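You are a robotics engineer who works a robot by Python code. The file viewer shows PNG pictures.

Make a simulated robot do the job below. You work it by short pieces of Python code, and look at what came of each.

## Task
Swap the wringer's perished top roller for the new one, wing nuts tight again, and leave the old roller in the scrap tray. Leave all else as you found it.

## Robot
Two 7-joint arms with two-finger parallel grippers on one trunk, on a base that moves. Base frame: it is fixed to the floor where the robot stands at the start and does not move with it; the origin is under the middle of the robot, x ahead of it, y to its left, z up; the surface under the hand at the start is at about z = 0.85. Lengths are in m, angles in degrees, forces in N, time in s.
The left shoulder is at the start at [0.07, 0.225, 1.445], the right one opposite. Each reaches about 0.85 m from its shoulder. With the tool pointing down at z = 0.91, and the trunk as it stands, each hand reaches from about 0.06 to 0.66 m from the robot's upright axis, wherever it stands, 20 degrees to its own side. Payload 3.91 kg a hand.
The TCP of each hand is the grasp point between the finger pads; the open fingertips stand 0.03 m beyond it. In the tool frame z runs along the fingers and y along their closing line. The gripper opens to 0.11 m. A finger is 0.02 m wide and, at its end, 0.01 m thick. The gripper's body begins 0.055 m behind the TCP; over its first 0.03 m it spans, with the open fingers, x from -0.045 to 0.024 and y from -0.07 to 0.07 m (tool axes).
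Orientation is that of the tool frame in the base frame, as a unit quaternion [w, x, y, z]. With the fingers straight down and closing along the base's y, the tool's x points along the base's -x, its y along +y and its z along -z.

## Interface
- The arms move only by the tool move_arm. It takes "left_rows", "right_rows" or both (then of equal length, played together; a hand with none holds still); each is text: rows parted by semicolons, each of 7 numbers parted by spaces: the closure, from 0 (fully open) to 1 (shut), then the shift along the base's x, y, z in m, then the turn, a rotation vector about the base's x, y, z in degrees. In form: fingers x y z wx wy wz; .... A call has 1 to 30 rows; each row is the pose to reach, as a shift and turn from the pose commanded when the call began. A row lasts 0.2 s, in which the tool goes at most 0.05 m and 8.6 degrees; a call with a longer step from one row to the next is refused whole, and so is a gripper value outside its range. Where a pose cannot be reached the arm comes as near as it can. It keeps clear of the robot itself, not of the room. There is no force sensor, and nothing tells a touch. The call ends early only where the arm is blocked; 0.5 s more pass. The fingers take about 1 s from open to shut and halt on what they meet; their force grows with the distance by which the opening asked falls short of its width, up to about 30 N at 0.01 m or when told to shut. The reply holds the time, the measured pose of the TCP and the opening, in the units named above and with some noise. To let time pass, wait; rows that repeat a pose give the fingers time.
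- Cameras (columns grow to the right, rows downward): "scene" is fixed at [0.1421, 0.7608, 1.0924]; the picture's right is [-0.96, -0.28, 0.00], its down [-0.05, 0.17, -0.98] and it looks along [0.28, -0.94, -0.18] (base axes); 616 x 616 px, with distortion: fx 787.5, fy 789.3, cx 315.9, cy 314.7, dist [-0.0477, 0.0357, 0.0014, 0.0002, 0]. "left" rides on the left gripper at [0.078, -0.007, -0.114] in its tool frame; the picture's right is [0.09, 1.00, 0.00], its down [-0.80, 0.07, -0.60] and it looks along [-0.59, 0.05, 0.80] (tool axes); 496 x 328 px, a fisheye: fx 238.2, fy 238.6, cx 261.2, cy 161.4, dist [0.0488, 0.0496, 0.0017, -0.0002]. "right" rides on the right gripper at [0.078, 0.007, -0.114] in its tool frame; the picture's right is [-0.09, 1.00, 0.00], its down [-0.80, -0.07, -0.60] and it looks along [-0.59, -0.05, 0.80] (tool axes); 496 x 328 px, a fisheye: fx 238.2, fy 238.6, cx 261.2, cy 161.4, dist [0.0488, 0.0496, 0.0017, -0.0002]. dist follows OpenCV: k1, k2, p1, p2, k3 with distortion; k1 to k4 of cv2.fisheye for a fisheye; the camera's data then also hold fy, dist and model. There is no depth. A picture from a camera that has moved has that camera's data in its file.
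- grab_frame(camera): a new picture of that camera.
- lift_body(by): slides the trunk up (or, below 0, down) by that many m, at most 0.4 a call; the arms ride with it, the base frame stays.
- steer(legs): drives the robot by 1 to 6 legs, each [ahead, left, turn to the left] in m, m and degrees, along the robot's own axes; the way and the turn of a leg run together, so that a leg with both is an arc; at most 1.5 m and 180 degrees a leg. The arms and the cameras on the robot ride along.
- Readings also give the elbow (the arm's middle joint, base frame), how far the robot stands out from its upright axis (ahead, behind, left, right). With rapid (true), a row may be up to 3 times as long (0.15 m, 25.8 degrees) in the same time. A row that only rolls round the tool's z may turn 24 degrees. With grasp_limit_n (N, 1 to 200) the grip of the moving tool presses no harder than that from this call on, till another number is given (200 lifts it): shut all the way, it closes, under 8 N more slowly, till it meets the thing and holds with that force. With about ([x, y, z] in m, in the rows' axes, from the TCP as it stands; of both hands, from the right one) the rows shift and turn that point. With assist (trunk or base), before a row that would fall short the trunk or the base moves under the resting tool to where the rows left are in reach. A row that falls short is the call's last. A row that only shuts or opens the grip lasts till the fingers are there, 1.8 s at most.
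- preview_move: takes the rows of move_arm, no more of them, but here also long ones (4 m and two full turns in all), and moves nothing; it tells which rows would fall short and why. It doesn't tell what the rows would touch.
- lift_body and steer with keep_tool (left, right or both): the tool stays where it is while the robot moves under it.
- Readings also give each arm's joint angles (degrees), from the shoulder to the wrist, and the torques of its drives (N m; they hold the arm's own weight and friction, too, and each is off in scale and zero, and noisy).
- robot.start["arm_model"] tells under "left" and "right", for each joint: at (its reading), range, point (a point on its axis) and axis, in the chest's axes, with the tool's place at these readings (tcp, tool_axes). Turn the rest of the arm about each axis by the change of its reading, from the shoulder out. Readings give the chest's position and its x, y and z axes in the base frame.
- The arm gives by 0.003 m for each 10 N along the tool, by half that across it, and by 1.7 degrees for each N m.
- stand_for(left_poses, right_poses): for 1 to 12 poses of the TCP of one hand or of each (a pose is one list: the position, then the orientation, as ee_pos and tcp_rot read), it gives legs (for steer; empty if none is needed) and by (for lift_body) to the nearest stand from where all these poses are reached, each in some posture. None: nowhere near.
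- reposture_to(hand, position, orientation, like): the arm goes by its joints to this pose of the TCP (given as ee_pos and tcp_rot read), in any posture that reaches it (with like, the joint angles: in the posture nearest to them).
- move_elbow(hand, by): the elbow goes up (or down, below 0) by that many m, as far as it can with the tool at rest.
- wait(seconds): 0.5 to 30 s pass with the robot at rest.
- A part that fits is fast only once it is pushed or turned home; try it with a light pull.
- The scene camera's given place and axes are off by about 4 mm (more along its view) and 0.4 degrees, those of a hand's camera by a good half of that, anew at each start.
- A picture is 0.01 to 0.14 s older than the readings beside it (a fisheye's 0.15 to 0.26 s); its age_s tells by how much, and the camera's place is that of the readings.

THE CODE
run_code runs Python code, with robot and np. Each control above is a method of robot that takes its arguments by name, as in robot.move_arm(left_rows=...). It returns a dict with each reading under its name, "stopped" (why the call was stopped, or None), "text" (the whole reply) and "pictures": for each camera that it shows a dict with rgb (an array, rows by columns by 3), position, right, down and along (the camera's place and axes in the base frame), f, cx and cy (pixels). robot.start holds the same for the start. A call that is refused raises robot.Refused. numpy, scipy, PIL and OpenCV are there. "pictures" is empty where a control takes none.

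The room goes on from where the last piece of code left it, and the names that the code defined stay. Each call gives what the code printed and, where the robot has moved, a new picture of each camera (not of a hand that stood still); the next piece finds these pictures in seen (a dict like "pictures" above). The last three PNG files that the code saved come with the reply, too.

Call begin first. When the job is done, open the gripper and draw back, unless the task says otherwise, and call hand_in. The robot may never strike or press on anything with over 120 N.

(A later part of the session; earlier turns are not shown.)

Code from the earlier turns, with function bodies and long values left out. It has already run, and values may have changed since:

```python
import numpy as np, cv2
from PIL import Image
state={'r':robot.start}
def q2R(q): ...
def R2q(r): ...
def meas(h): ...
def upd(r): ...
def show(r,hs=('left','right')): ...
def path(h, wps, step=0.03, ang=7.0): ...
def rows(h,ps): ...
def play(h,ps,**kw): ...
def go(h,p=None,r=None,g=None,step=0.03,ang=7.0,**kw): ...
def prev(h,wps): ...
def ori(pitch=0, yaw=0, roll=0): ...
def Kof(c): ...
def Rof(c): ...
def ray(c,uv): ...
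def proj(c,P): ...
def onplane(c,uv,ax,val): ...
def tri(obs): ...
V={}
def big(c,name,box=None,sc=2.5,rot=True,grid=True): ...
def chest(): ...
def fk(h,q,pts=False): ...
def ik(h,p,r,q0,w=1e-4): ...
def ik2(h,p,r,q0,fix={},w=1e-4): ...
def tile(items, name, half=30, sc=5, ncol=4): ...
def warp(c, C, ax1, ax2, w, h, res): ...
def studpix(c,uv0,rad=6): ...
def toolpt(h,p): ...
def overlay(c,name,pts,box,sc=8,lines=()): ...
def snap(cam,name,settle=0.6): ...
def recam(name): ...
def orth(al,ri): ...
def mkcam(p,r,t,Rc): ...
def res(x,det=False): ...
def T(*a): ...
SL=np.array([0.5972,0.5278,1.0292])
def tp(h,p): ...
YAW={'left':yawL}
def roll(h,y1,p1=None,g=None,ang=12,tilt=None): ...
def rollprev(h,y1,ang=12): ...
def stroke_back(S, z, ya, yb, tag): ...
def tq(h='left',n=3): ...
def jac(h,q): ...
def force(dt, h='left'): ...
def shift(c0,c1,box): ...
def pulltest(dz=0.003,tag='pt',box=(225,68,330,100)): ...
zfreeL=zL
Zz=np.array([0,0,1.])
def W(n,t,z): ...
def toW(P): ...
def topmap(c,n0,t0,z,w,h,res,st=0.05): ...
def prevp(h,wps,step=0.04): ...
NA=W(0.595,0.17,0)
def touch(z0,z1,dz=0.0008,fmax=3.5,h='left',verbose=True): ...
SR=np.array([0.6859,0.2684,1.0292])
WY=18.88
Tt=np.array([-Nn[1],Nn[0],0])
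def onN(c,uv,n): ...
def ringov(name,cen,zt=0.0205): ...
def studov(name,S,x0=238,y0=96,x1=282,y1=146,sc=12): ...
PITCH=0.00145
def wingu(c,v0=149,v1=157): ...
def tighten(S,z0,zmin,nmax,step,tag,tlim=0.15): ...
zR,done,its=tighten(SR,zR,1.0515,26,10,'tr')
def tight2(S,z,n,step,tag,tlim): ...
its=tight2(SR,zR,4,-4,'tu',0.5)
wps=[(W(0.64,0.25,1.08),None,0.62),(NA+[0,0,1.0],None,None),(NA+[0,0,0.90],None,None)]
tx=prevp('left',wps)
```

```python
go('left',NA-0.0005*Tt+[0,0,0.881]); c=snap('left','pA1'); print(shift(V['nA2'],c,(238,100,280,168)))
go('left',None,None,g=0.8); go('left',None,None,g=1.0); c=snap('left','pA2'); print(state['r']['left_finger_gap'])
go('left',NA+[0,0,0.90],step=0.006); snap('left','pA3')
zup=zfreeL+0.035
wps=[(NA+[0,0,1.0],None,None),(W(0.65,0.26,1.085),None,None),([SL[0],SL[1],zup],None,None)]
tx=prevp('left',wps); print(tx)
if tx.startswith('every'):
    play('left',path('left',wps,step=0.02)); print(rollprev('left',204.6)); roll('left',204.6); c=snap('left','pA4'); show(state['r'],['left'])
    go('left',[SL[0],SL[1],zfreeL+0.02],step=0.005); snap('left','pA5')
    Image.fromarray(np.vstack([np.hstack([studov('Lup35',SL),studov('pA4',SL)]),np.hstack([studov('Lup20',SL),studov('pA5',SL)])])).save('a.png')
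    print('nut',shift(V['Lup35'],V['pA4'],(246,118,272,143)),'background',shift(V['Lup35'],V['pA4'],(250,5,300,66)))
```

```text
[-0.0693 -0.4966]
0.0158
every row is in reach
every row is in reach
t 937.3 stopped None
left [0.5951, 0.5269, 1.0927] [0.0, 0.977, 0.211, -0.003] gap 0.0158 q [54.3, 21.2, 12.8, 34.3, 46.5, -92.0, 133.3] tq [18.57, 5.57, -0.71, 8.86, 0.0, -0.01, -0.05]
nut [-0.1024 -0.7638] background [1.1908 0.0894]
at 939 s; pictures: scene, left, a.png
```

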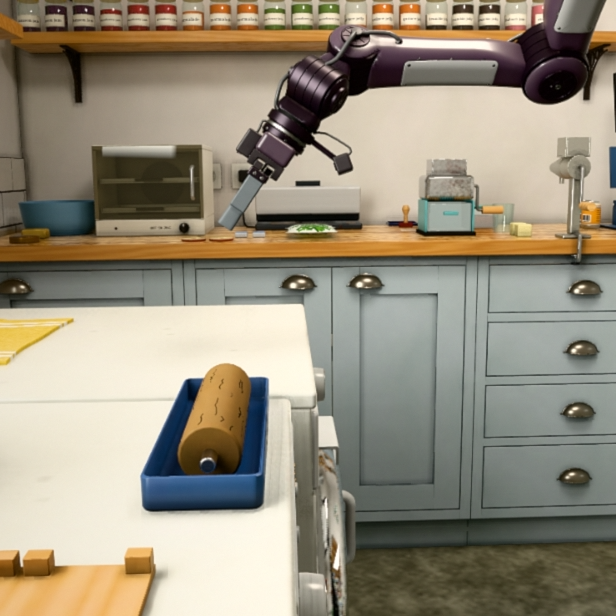

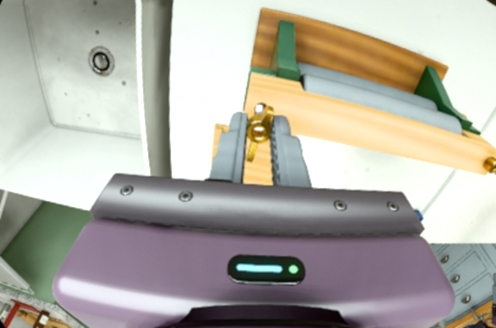

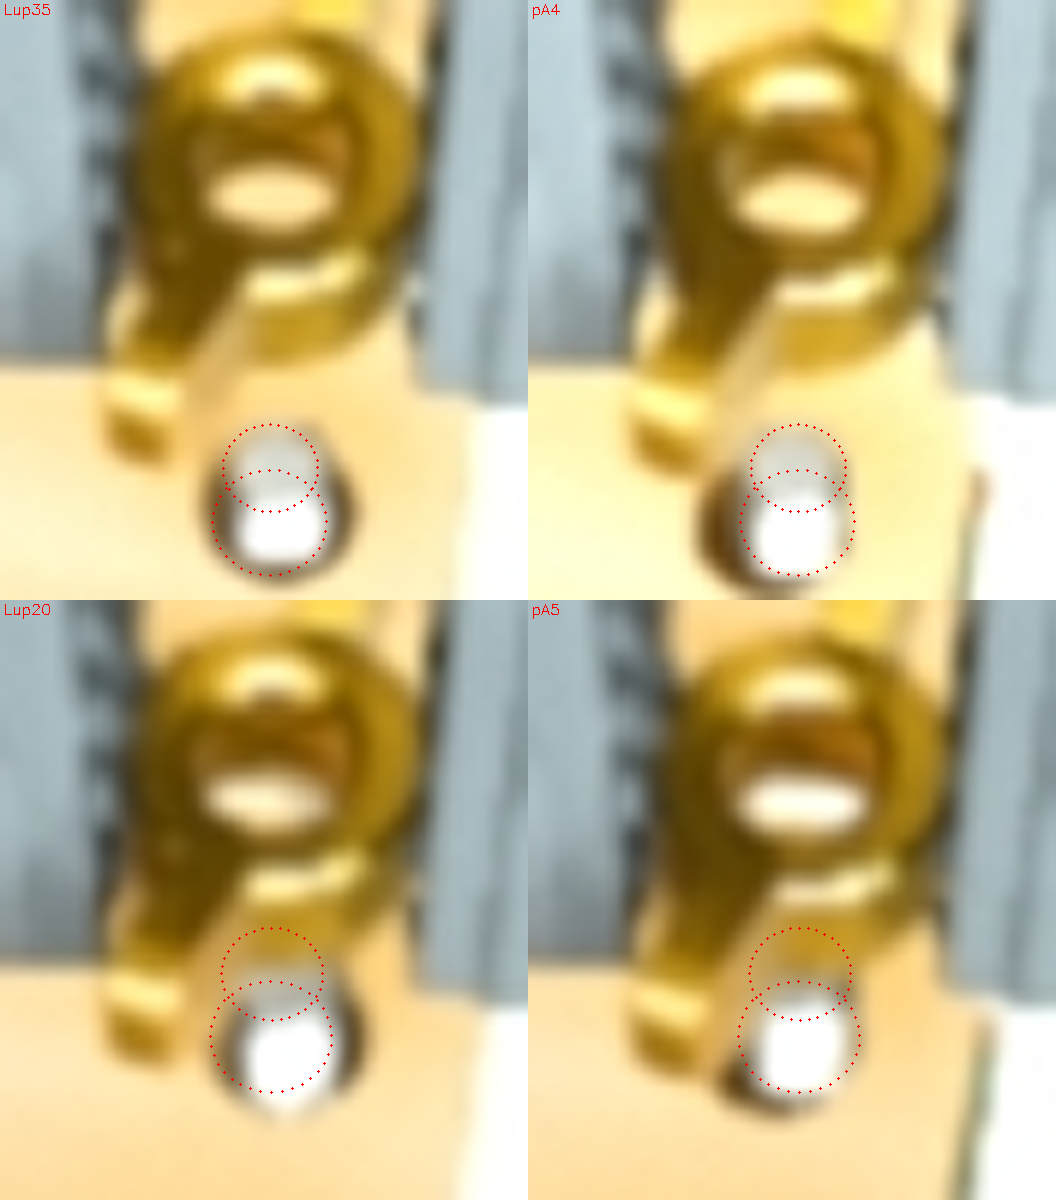

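```python
go('left',[SL[0],SL[1],1.07],step=0.004)
z,out=touch(1.0655,1.055,dz=0.0007,fmax=3); snap('left','pA6')
Image.fromarray(np.hstack([studov('pA6',SL),studov('L4a',SL)])).save('a.png')
```

```text
1.0648 [ 0.2216 -0.0682  0.0501] 1.0654
1.0641 [ 0.3415 -0.1849 -0.0272] 1.065
1.0634 [ 0.194  -0.0765  0.142 ] 1.0628
1.0627 [ 0.3809 -0.1678  0.058 ] 1.0624
1.062 [ 0.3226 -0.1559 -0.2621] 1.0618
1.0613 [ 0.2763 -0.0615 -0.0358] 1.0619
1.0606 [ 0.1183 -0.1986  0.1951] 1.0606
1.0599 [ 0.0287 -0.1525  0.3287] 1.0591
1.0592 [ 0.5217 -0.1474 -0.0166] 1.0591
1.0585 [ 1.9361  0.9414 -0.8985] 1.0586
1.0578 [ 2.4715  0.7277 -3.0348] 1.0586
at 959 s; pictures: scene, left, a.png
```

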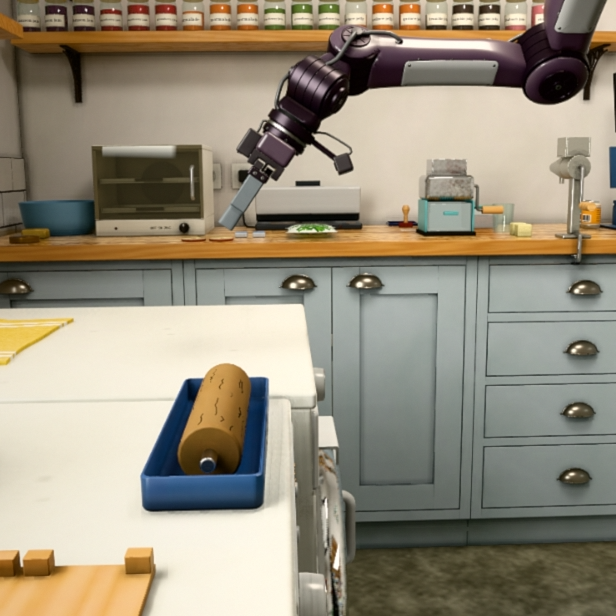

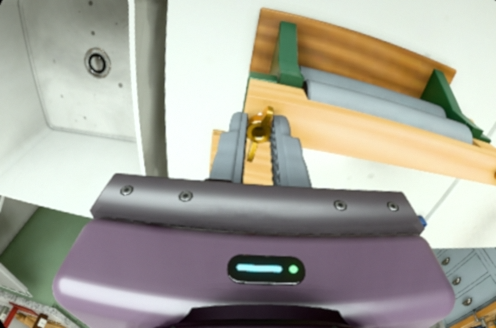

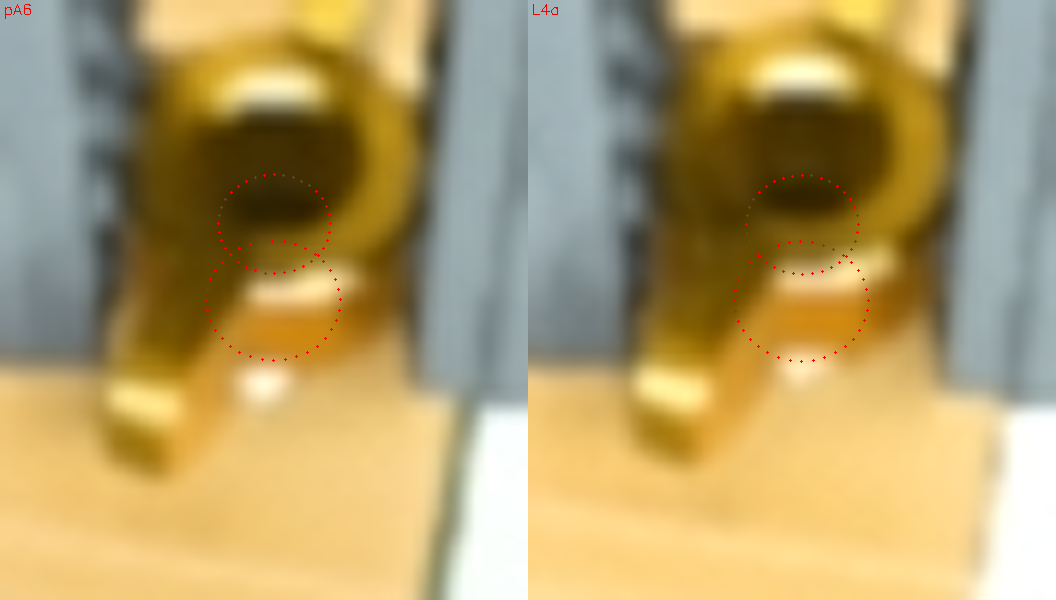

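```python
zL=1.0575; onL=0
go('left',[SL[0]-0.0003,SL[1]-0.0001,zL]); items=[]
for k in range(4):
    zL-=PITCH/4; roll('left',YAW['left']-90,[SL[0]-0.0001,SL[1],zL],ang=8); onL+=0.25
    c=snap('left','t%d'%k,0.5); items.append((c,(258.5,131),str(onL))); r=state['r']; print(onL,r['left_finger_gap'],r['left_joint torques'],r['left_joint angles'][4:],meas('left')[0][2])
sh,F,it=pulltest(0.0035,tag='U1'); items+=it
tile(items,'a',half=40,sc=4)
```

```text
0.25 0.0158 [15.08, 6.71, 0.03, 7.61, 0.08, -0.44, -0.07] [5.4, -90.9, 79.7] 1.0583
0.5 0.0158 [15.14, 7.86, 0.61, 7.62, 0.1, -0.48, -0.07] [-40.1, -85.0, 30.7] 1.0576
0.75 0.0158 [15.68, 6.85, 0.96, 6.97, 0.21, -0.36, -0.07] [-52.0, -74.3, -46.8] 1.0572
1.0 0.0158 [15.8, 6.05, 0.86, 6.97, 0.11, -0.21, -0.03] [-52.6, -72.9, -136.0] 1.0575
U1 shift [-0.1123 -0.2143] F [-1.3876  1.4882  5.454 ] gap 0.0158 tq0 [15.995  5.905  0.665  6.785  0.11  -0.235 -0.1  ]
at 975 s; pictures: scene, a.png
```

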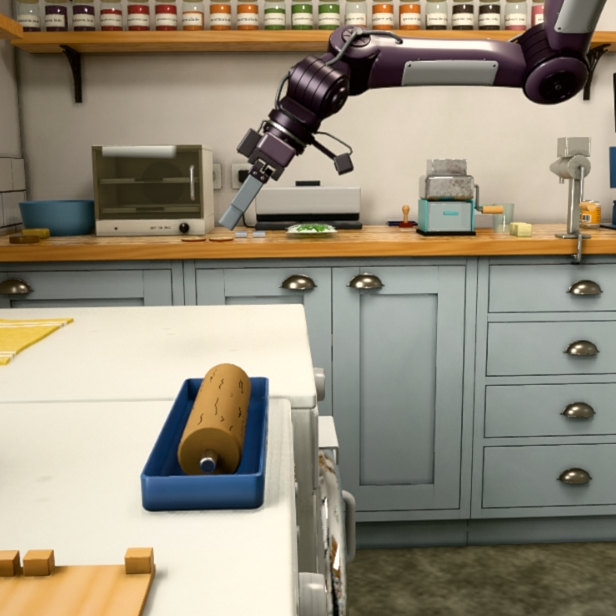

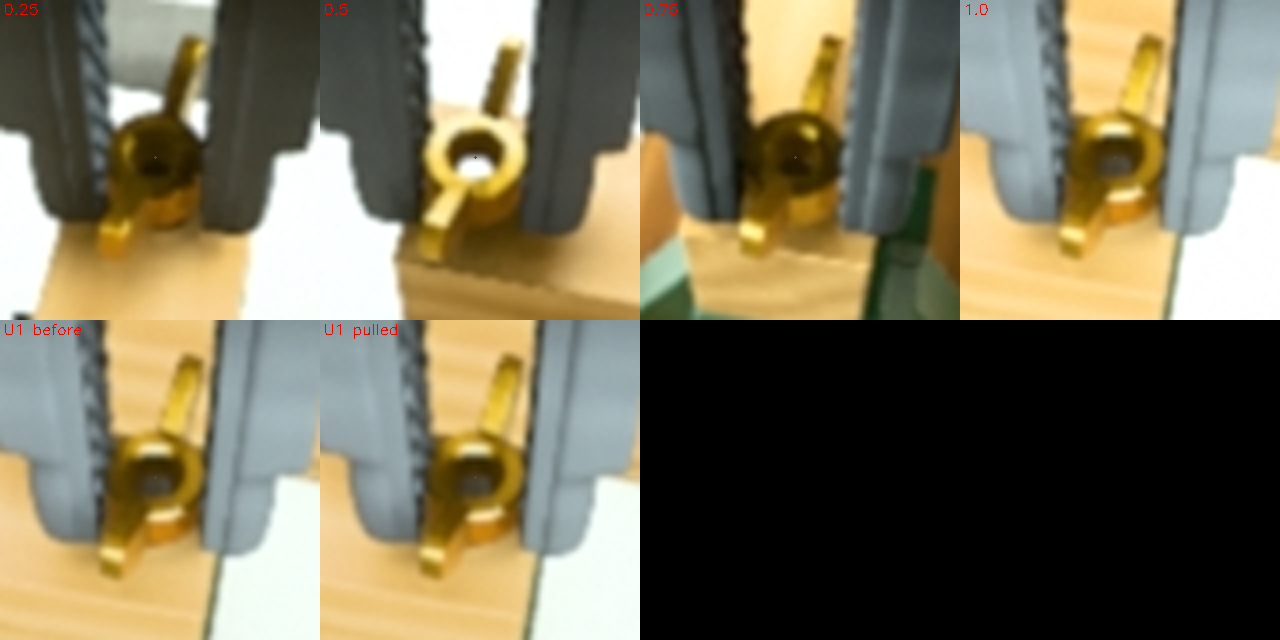

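```python
zL=1.0565; items=[]
for k in (2,3):
    go('left',None,None,g=0.48)
    it=stroke_back(SL,zL,204.6,-155.4,'U%d'%k); items+=it[1:]
    go('left',None,None,g=1.0)
    zL-=0.0015; roll('left',-155.4,[SL[0],SL[1],zL],ang=8.0); onL+=1
    c=snap('left','t2',0.5); items.append((c,(258.5,131),str(onL))); r=state['r']; print(onL,r['left_finger_gap'],r['left_joint torques'],r['left_joint angles'][4:],meas('left')[0][2])
go('left',None,None,g=0.48)
items+=stroke_back(SL,zL,204.6,-155.4,'U4')[1:]; go('left',None,None,g=1.0)
zL,done,its=tighten(SL,zL,1.052,12,30,'ul'); onL+=done/360
tile(items+its[-3:],'a',half=40,sc=4)
```

```text
2.0 0.0156 [16.82, 6.04, 0.95, 7.53, -0.25, -0.45, -0.04] [-53.4, -73.2, -135.0] 1.0557
3.0 0.0157 [16.14, 6.99, 0.72, 7.2, -0.02, -0.64, -0.05] [-51.7, -74.0, -136.6] 1.0547
30 174.6 tq7 -0.020 tq5 0.07 tq1 19.5 gap 0.0158 wing 253.2 7 err -0.10
60 144.6 tq7 -0.025 tq5 0.18 tq1 18.5 gap 0.0158 wing 251.6 2 err -0.13
90 114.6 tq7 -0.055 tq5 0.11 tq1 17.5 gap 0.0158 wing 252.2 4 err -0.10
120 84.6 tq7 -0.075 tq5 0.24 tq1 16.3 gap 0.0158 wing 252.2 6 err -0.11
150 54.6 tq7 -0.050 tq5 0.06 tq1 16.5 gap 0.0158 wing 252.1 4 err -0.09
180 24.6 tq7 -0.100 tq5 0.02 tq1 16.0 gap 0.0158 wing 252.0 3 err 0.11
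210 -5.4 tq7 -0.060 tq5 -0.03 tq1 15.9 gap 0.0158 wing 251.7 6 err 0.01
240 -35.4 tq7 -0.025 tq5 0.18 tq1 17.5 gap 0.0158 wing 252.0 11 err 0.02
270 -65.4 tq7 -0.025 tq5 0.20 tq1 17.9 gap 0.0158 wing 252.0 11 err 0.15
300 -95.4 tq7 -0.015 tq5 0.02 tq1 18.4 gap 0.0158 wing 252.3 8 err 0.13
330 -125.4 tq7 -0.005 tq5 -0.27 tq1 17.1 gap 0.0158 wing 250.8 8 err 0.02
360 -155.4 tq7 -0.070 tq5 -0.29 tq1 17.2 gap 0.0158 wing 252.7 5 err -0.00
at 1059 s; pictures: scene, left, a.png
```

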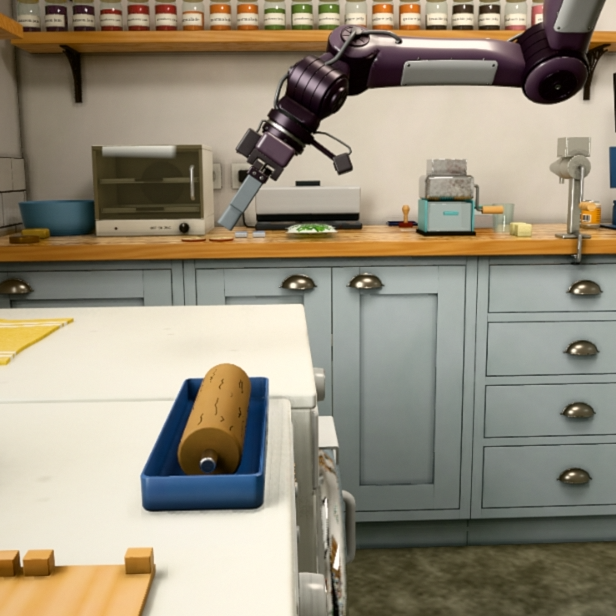

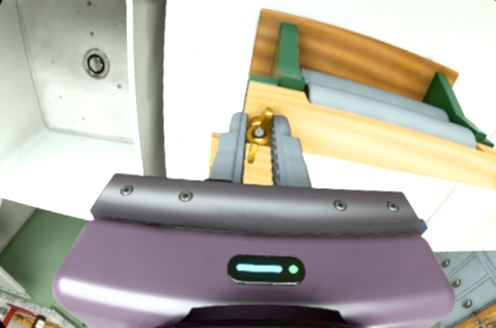

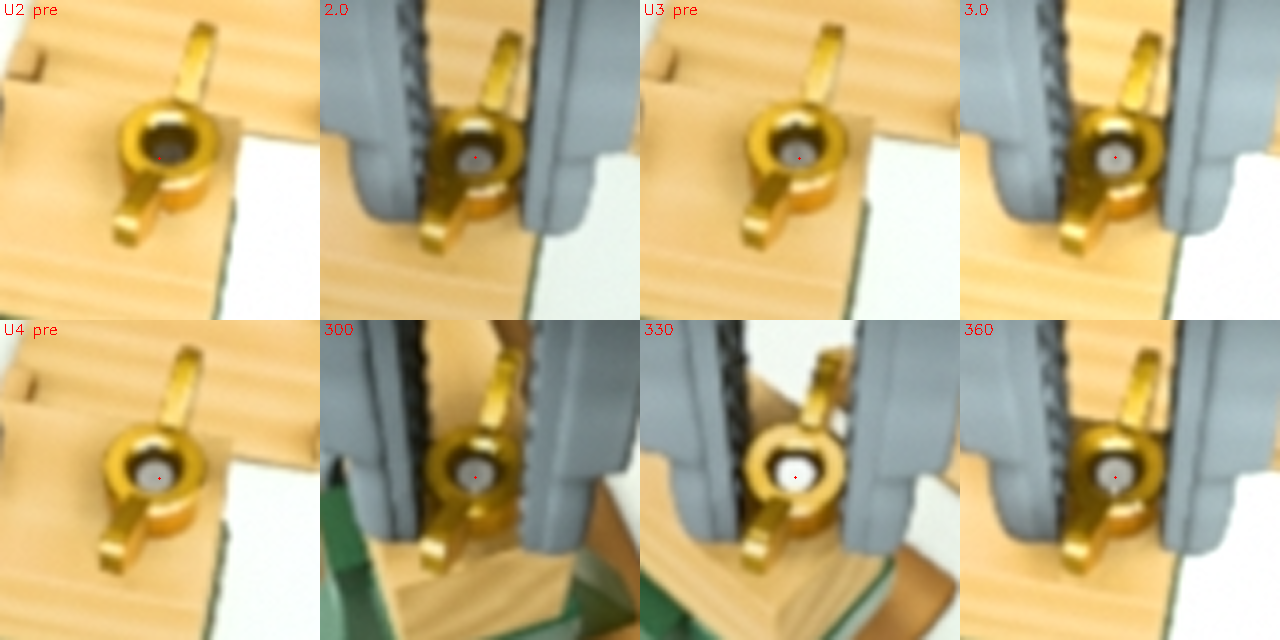

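```python
go('left',None,None,g=0.48); zL=1.052
items=stroke_back(SL,zL,204.6,-155.4,'U5'); go('left',None,None,g=1.0)
its=tight2(SL,zL,18,7,'um',0.25)
tile(items+its[1::3],'a',half=40,sc=4)
```

```text
197.6 tq7 -0.120 tq5 0.30 tq1 18.6 gap 0.0155 wing 253.0 6 nut angle -174.0 err 0.12
190.6 tq7 -0.013 tq5 0.33 tq1 18.5 gap 0.0155 wing 253.2 7 nut angle 179.5 err -0.05
183.6 tq7 -0.067 tq5 0.36 tq1 17.4 gap 0.0155 wing 253.5 8 nut angle 173.4 err -0.05
176.6 tq7 -0.133 tq5 0.07 tq1 17.7 gap 0.0156 wing 254.4 8 nut angle 169.1 err 0.08
169.6 tq7 -0.120 tq5 -0.03 tq1 19.3 gap 0.0156 wing 255.4 4 nut angle 165.0 err 0.19
162.6 tq7 -0.107 tq5 -0.34 tq1 20.8 gap 0.0158 wing 256.1 3 nut angle 160.0 err 0.15
155.6 tq7 -0.090 tq5 0.04 tq1 18.3 gap 0.0157 wing 258.4 2 nut angle 160.3 err 0.27
148.6 tq7 -0.037 tq5 -0.19 tq1 19.0 gap 0.0156 wing 261.0 4 nut angle 161.2 err 0.08
141.6 tq7 -0.117 tq5 -0.10 tq1 18.4 gap 0.0156 wing 263.3 4 nut angle 161.2 err 0.23
134.6 tq7 -0.117 tq5 -0.11 tq1 18.2 gap 0.0157 wing 265.7 4 nut angle 160.8 err -0.03
127.6 tq7 -0.157 tq5 -0.08 tq1 18.4 gap 0.0157 wing 267.3 4 nut angle 158.2 err 0.04
120.6 tq7 -0.173 tq5 -0.17 tq1 18.5 gap 0.0157 wing 267.1 4 nut angle 150.5 err 0.32
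113.6 tq7 -0.153 tq5 -0.17 tq1 17.4 gap 0.0157 wing 267.1 4 nut angle 143.6 err 0.07
106.6 tq7 -0.213 tq5 -0.38 tq1 19.0 gap 0.0157 wing 267.2 3 nut angle 136.8 err 0.23
99.6 tq7 -0.173 tq5 -0.22 tq1 18.2 gap 0.0157 wing 267.2 4 nut angle 129.8 err 0.38
92.6 tq7 -0.223 tq5 -0.22 tq1 17.1 gap 0.0158 wing 267.3 6 nut angle 123.1 err -0.09
85.6 tq7 -0.197 tq5 -0.22 tq1 17.2 gap 0.0158 wing 267.3 6 nut angle 116.2 err 0.10
78.6 tq7 -0.233 tq5 -0.24 tq1 17.5 gap 0.0158 wing 267.6 5 nut angle 109.9 err 0.37
at 1110 s; pictures: scene, left, a.png
```

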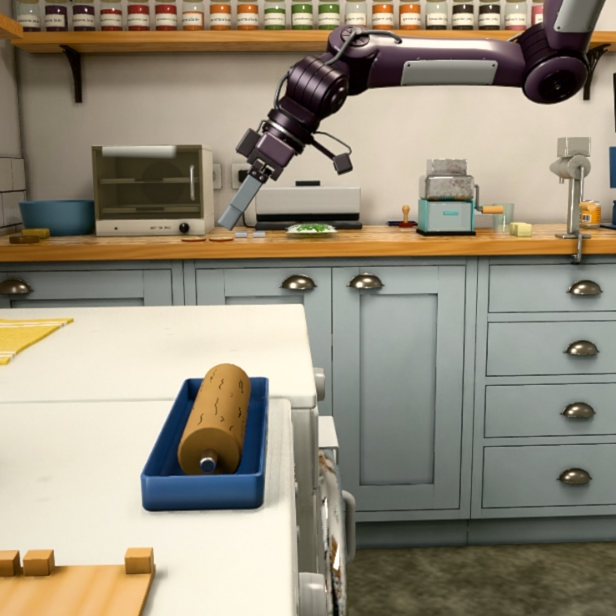

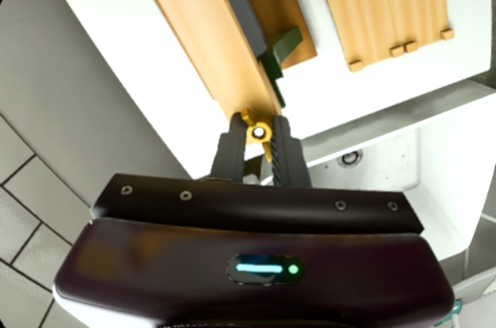

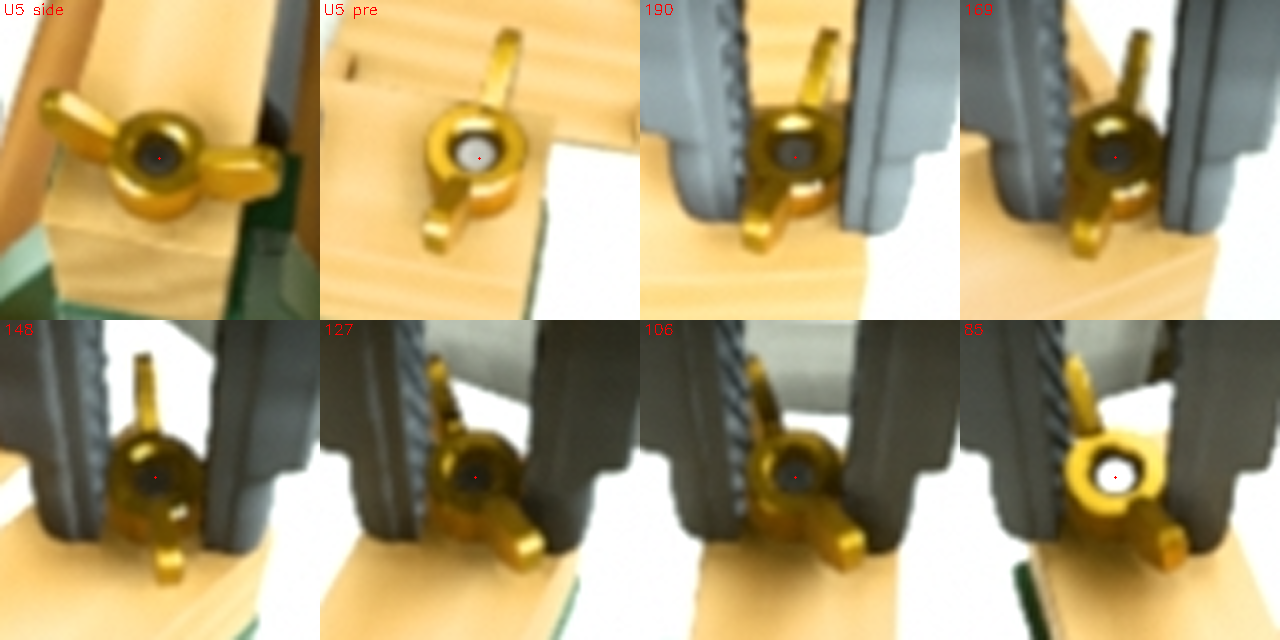

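```python
def tight3(S,z,n,step,tag,tlim):
    its=[]; hist=[]
    for k in range(n):
        roll('left',YAW['left']-step,[S[0],S[1],z],ang=5)
        t=tq(n=3); c=snap('left',tag+str(k),0); u,w=wingu(c); r=state['r']; T_=-(t[6]+0.04); hist.append(T_)
        d=onplane(c,(u,152.5),2,1.0365)-S; ang_=np.degrees(np.arctan2(d[1],d[0]))
        print(round(YAW['left'],1),'T %.3f tq5 %.2f tq1 %.1f'%(T_,t[4],t[0]),'gap',r['left_finger_gap'],'wing %.1f %.0f'%(u,w),'nut angle %.1f'%ang_)
        its.append((c,(258.5,131),'%d'%YAW['left']))
        if T_>tlim or (k>0 and T_<0.1) or r['left_finger_gap']>0.0175: break
    return its
its=tight3(SL,zL,10,6,'un',0.38)
tile(its[-8:],'a',half=40,sc=4)
```

```text
72.6 T 0.193 tq5 -0.27 tq1 17.3 gap 0.0158 wing 267.8 4 nut angle 104.4
66.6 T 0.200 tq5 -0.28 tq1 17.3 gap 0.0158 wing 267.9 4 nut angle 98.5
60.6 T 0.197 tq5 -0.25 tq1 17.0 gap 0.0158 wing 267.8 3 nut angle 92.4
54.6 T 0.217 tq5 -0.32 tq1 16.7 gap 0.0158 wing 267.8 3 nut angle 86.4
48.6 T 0.263 tq5 -0.34 tq1 17.0 gap 0.0158 wing 267.8 3 nut angle 80.4
42.6 T 0.280 tq5 -0.34 tq1 17.2 gap 0.0158 wing 267.8 3 nut angle 74.4
36.6 T 0.297 tq5 -0.41 tq1 17.0 gap 0.0159 wing 267.7 4 nut angle 68.2
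30.6 T 0.303 tq5 -0.45 tq1 17.1 gap 0.0159 wing 267.8 3 nut angle 62.4
24.6 T 0.350 tq5 -0.48 tq1 16.5 gap 0.0159 wing 267.9 3 nut angle 56.6
18.6 T 0.323 tq5 -0.45 tq1 15.9 gap 0.0159 wing 267.9 3 nut angle 50.6
at 1132 s; pictures: scene, left, a.png
```

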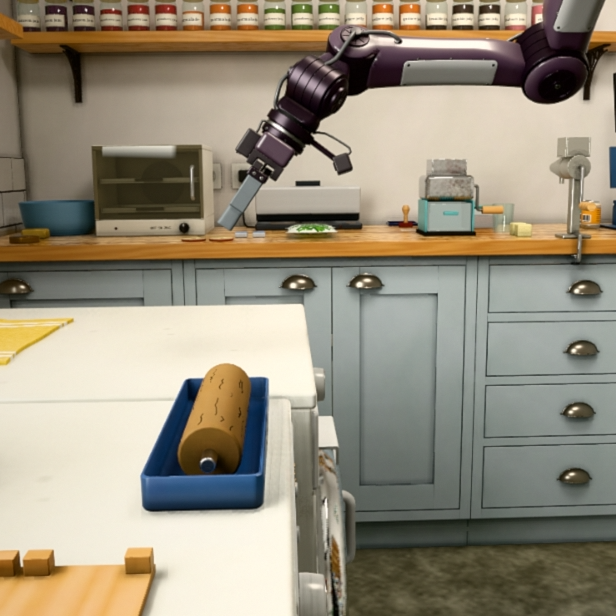

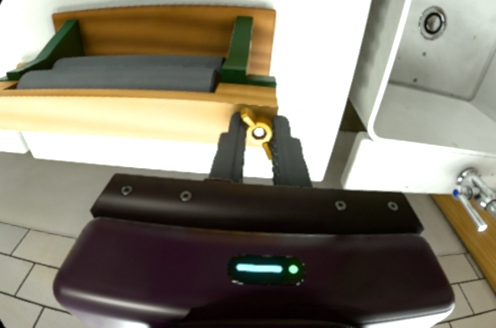

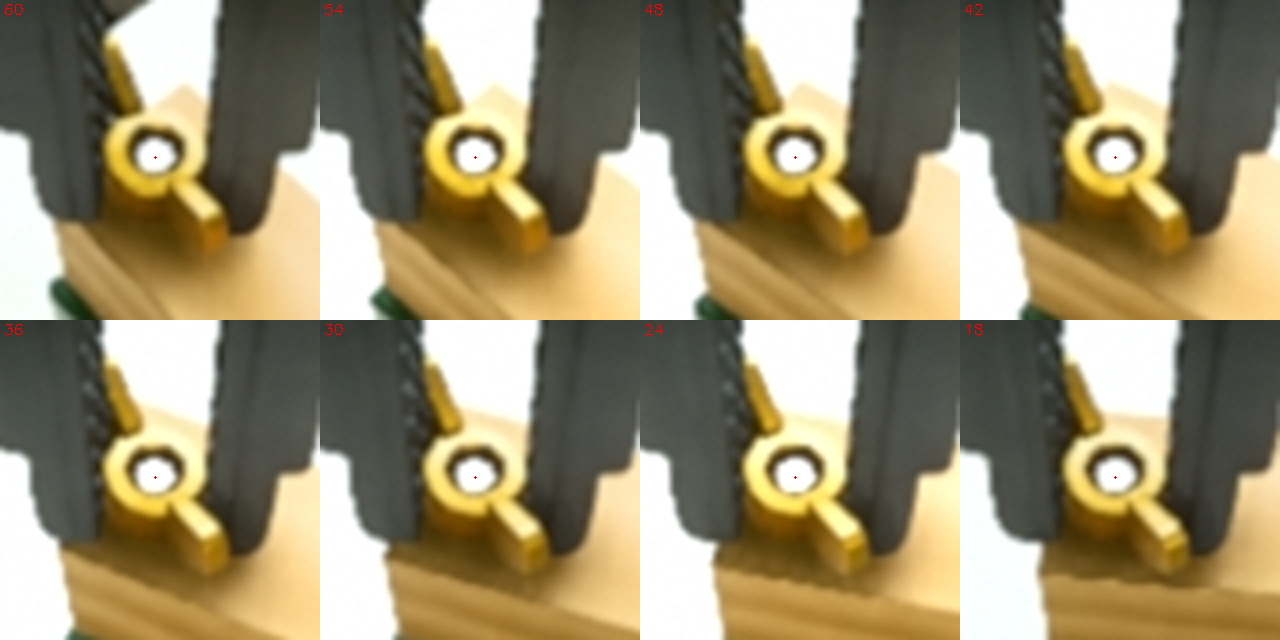

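```python
its=tight3(SL,zL,7,6,'uo',0.41)
roll('left',YAW['left']+1.5); go('left',None,None,g=0.48)
go('left',[0.597,0.526,1.075],step=0.01)
for yw,n in ((18,'eL3'),(-72,'eL0')):
    roll('left',yw); snap('left',n)
tile([(V['cM3'],SL,'first'),(V['eL3'],SL,'now'),(V['cM0'],SL,'first'),(V['eL0'],SL,'now')],'a',half=50,sc=6,ncol=2)
```

```text
12.6 T 0.357 tq5 -0.57 tq1 16.7 gap 0.016 wing 268.0 2 nut angle 44.8
6.6 T 0.403 tq5 -0.55 tq1 17.3 gap 0.016 wing 268.1 2 nut angle 39.2
0.6 T 0.373 tq5 -0.53 tq1 17.0 gap 0.016 wing 268.2 2 nut angle 33.5
-5.4 T 0.430 tq5 -0.57 tq1 17.3 gap 0.016 wing 268.2 2 nut angle 27.4
at 1148 s; pictures: scene, left, a.png
```

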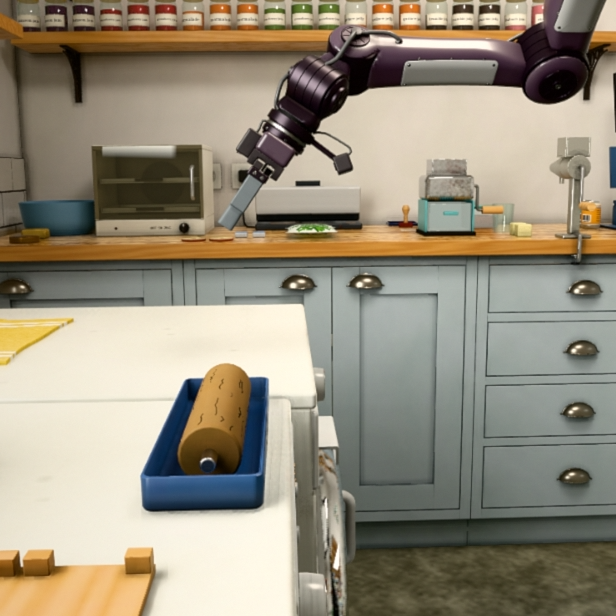

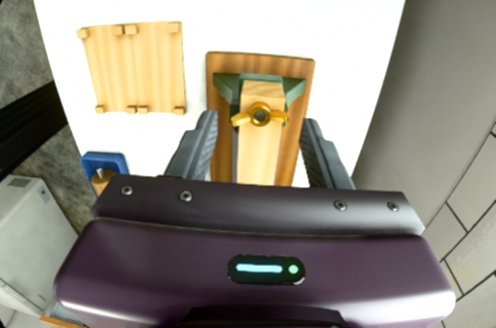

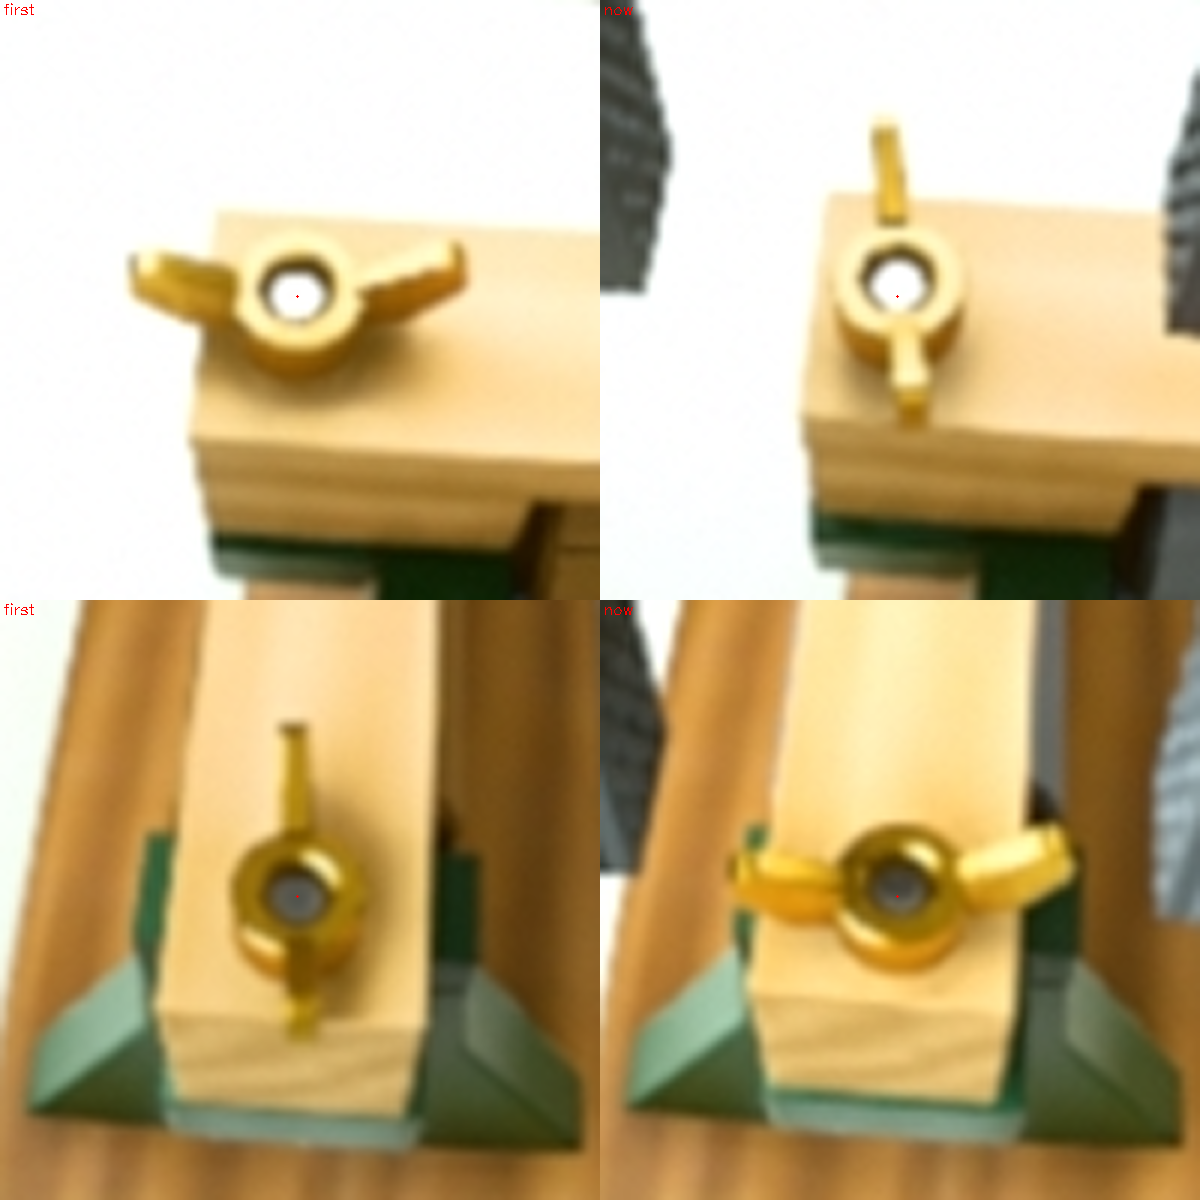

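```python
go('left',[0.597,0.526,1.085]); roll('left',69)
go('left',[SR[0],SR[1],1.08],step=0.025); c0=snap('left','v0')
go('left',[SR[0],SR[1],1.052],step=0.008); c1=snap('left','v1'); print(tq(n=2))
go('left',None,None,g=1.0); c2=snap('left','v2'); print(state['r']['left_finger_gap'],tq(n=2))
zR=1.052
its=tight2(SR,zR,3,6,'va',0.4)
its+=tight3(SR,zR,16,6,'vb',0.41)
tile([(c0,SR,'above'),(c1,SR,'down'),(c2,SR,'grip')]+its[2::4][:4]+its[-1:],'a',half=40,sc=4)
```

```text
[20.365  0.66  -0.15   8.745 -0.01  -0.01  -0.03 ]
0.0158 [20.75   1.41   0.01   8.95   0.08   0.205 -0.03 ]
63 tq7 -0.150 tq5 -0.16 tq1 18.8 gap 0.0158 wing 264.1 7 nut angle 84.9 err 0.34
57 tq7 -0.150 tq5 -0.16 tq1 19.2 gap 0.016 wing 266.3 8 nut angle 84.9 err 0.13
51 tq7 -0.180 tq5 -0.19 tq1 20.1 gap 0.0161 wing 267.5 5 nut angle 82.1 err 0.18
45 T 0.140 tq5 -0.11 tq1 21.7 gap 0.0159 wing 267.9 4 nut angle 77.0
39 T 0.203 tq5 -0.25 tq1 21.3 gap 0.0164 wing 267.9 4 nut angle 71.1
33 T 0.137 tq5 -0.14 tq1 21.3 gap 0.0159 wing 267.9 4 nut angle 65.0
27 T 0.250 tq5 -0.17 tq1 21.8 gap 0.016 wing 267.9 4 nut angle 59.0
21 T 0.283 tq5 -0.14 tq1 21.0 gap 0.016 wing 267.9 4 nut angle 53.0
15 T 0.253 tq5 -0.22 tq1 21.8 gap 0.016 wing 267.9 4 nut angle 47.0
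9 T 0.280 tq5 -0.14 tq1 22.2 gap 0.016 wing 267.9 4 nut angle 41.0
3 T 0.267 tq5 -0.02 tq1 21.5 gap 0.016 wing 267.9 4 nut angle 35.1
-3 T 0.357 tq5 -0.12 tq1 23.1 gap 0.0161 wing 268.2 2 nut angle 29.8
-9 T 0.417 tq5 -0.23 tq1 21.8 gap 0.0161 wing 268.4 1 nut angle 24.2
at 1192 s; pictures: scene, left, a.png
```

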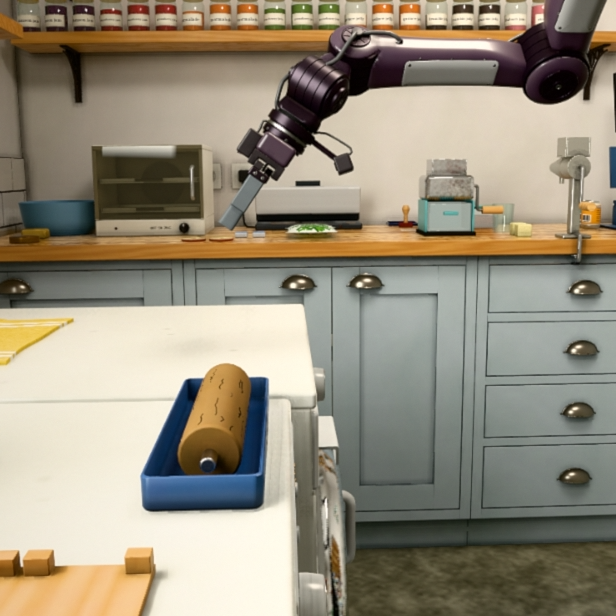

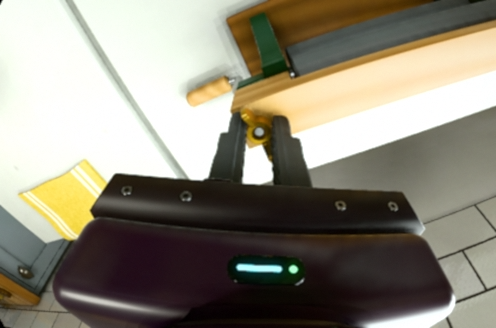

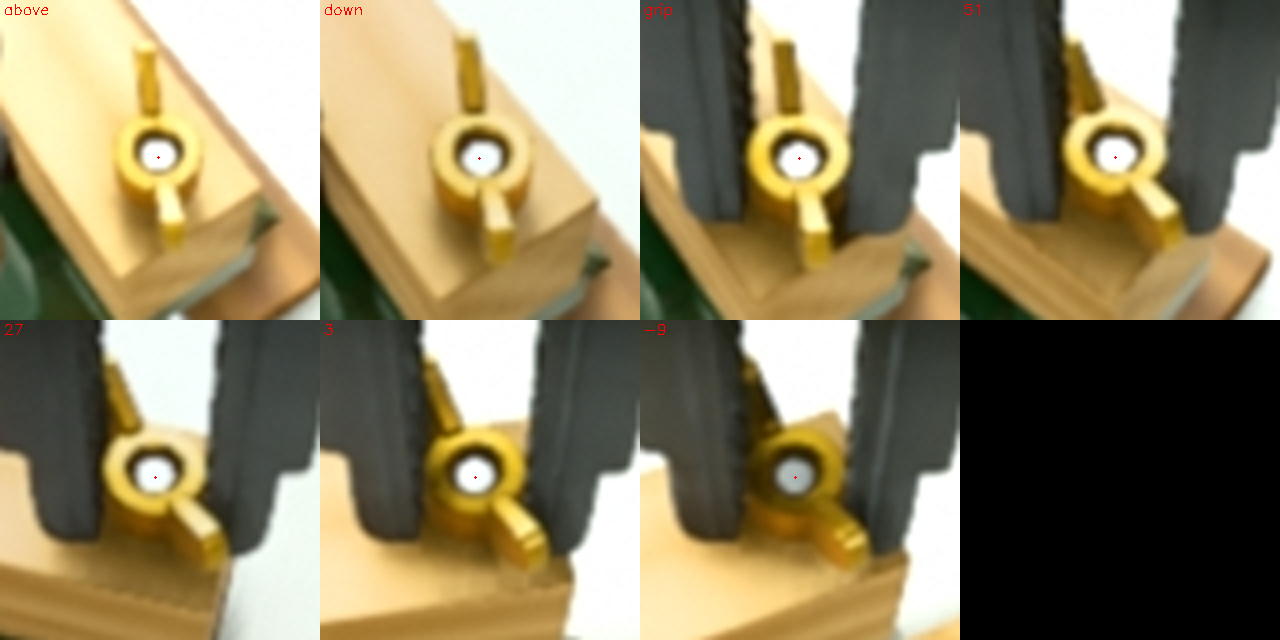

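```python
roll('left',YAW['left']+1.5); go('left',None,None,g=0.48); go('left',[SR[0],SR[1],1.085],step=0.01); roll('left',WY); snap('left','fR')
wps=[([0.62,0.34,1.11],ori(8,16),0.0),([0.53,0.38,1.17],ori(30,15),None)]
tx=prevp('left',wps); print(tx)
if tx.startswith('every'):
    play('left',path('left',wps)); snap('left','f2')
    ims=[cv2.resize(V[n]['rgb'][0:120,110:390],None,fx=4.5,fy=4.5,interpolation=cv2.INTER_CUBIC)[::-1,::-1] for n in ('l2','f2')]
    Image.fromarray(np.vstack(ims)).save('a.png')
    wps=[([0.47,0.40,1.08],ori(28,15),None)]
    tx=prevp('left',wps); print(tx)
    if tx.startswith('every'):
        play('left',path('left',wps)); c=snap('left','f1'); big(c,'b',(120,10,400,190),4.5)
```

```text
every row is in reach
every row is in reach
at 1203 s; pictures: scene, left, a.png, b.png
```

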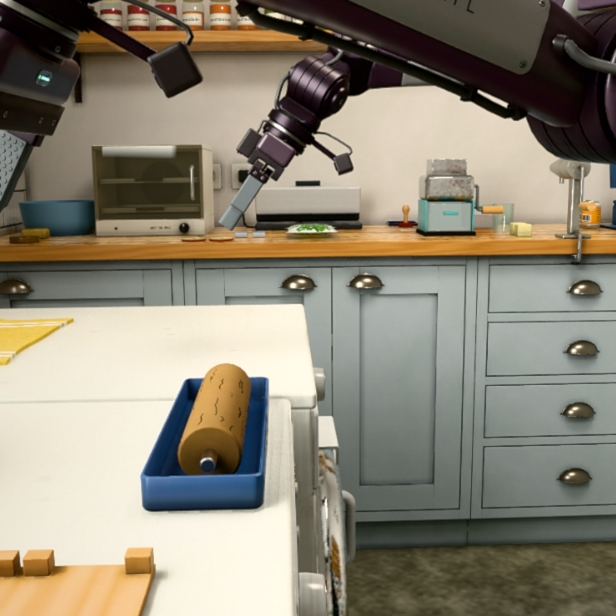

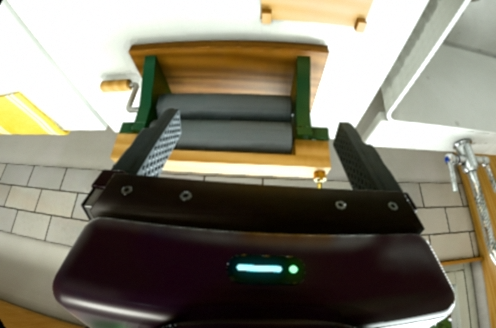

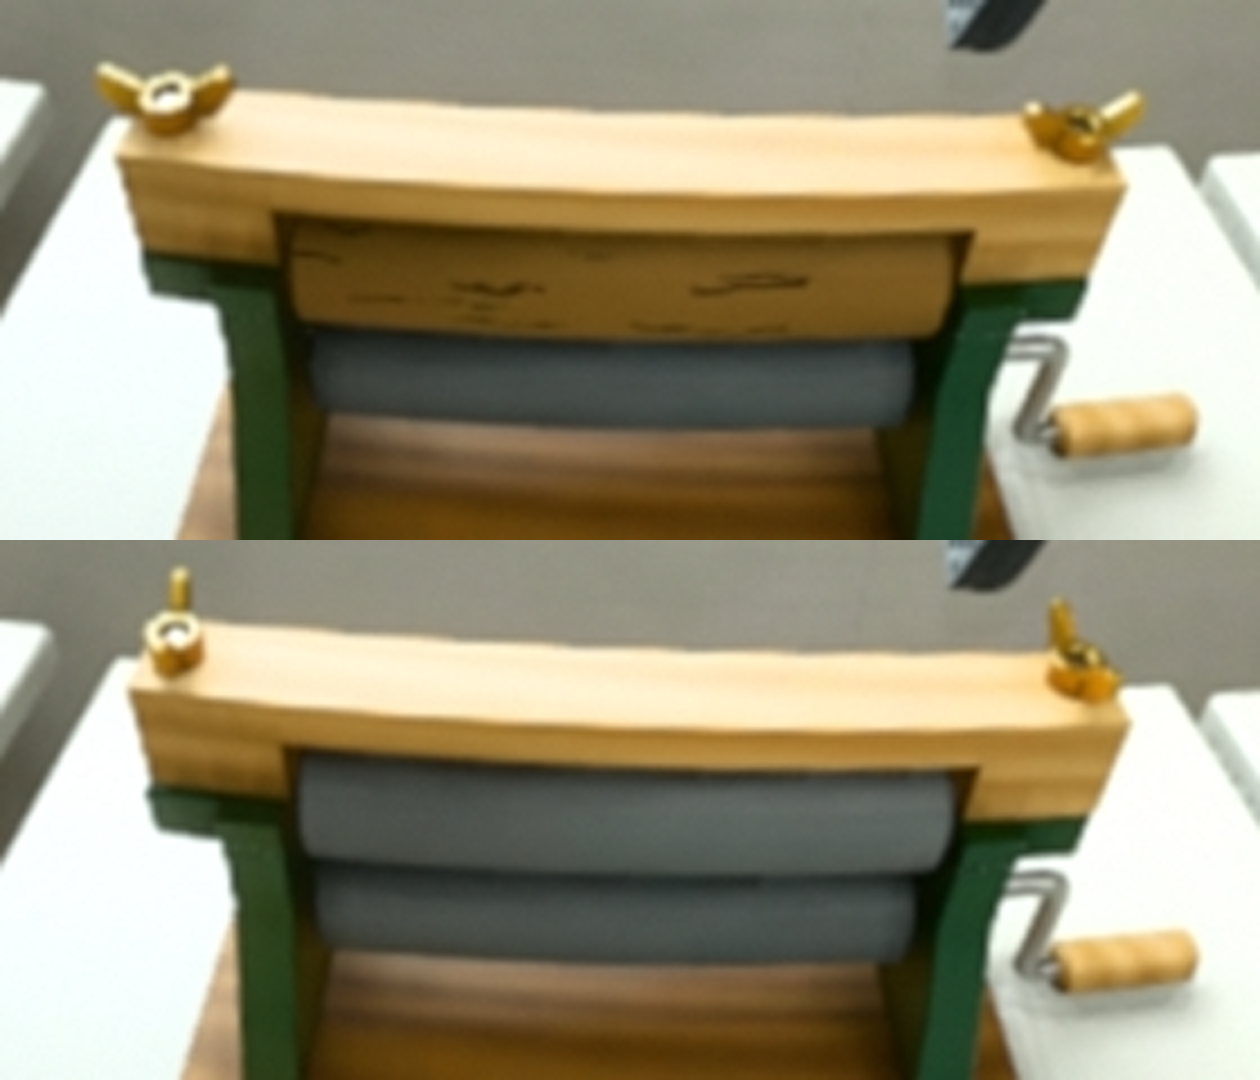

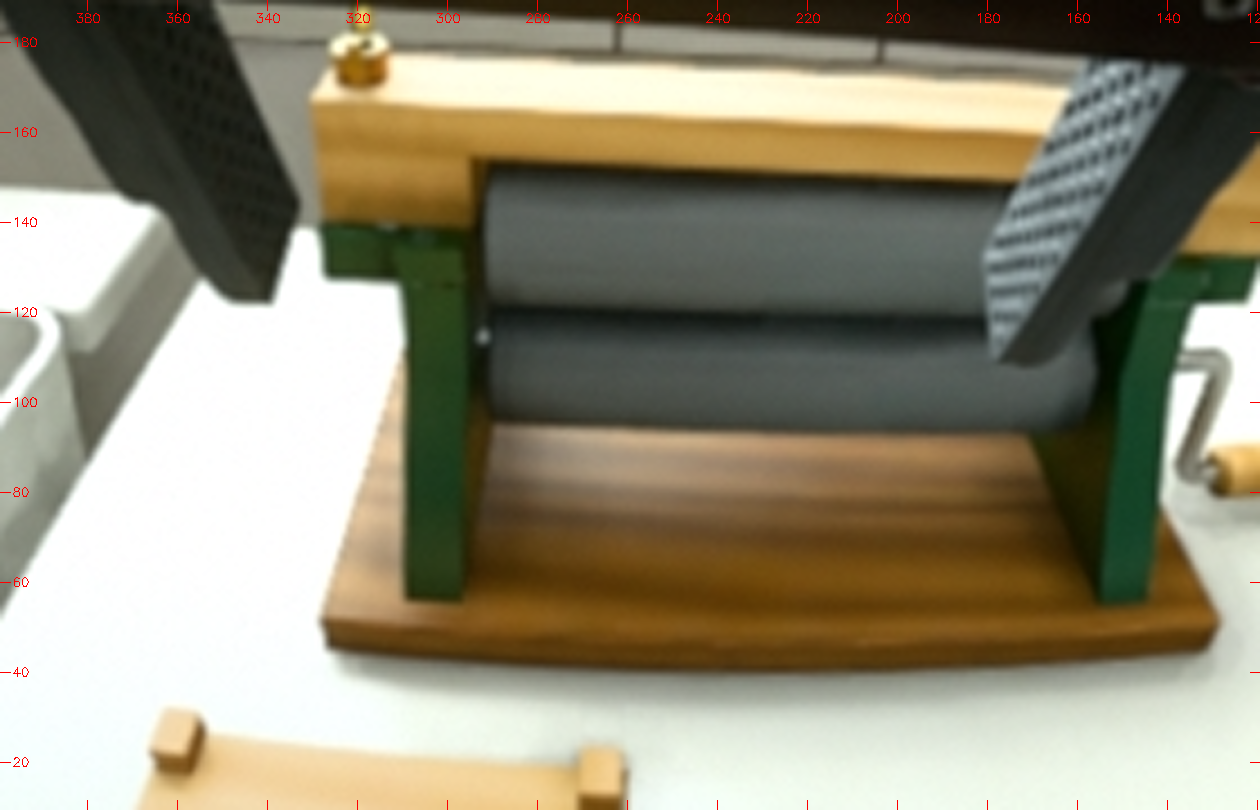

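```python
best=None
for P_,o_ in [(W(0.38,-0.06,0.96),ori(28,35)),(W(0.39,-0.08,0.96),ori(25,40)),(W(0.40,-0.05,0.97),ori(18,30))]:
    wr=[(W(0.44,-0.22,1.0),ori(25,30),None),(P_,o_,None)]
    tx=prevp('right',wr); print(P_,tx)
    if tx.startswith('every'): best=wr; break
if best:
    play('right',path('right',best)); c=snap('right','lab')
    im=warp(c,W(0.401,-0.008,0.87),-Tt,-Zz,0.20,0.07,0.0002); Image.fromarray(im).save('a.png')
```

```text
[0.379  0.0662 0.96  ] every row is in reach
at 1207 s; pictures: scene, right, a.png
```

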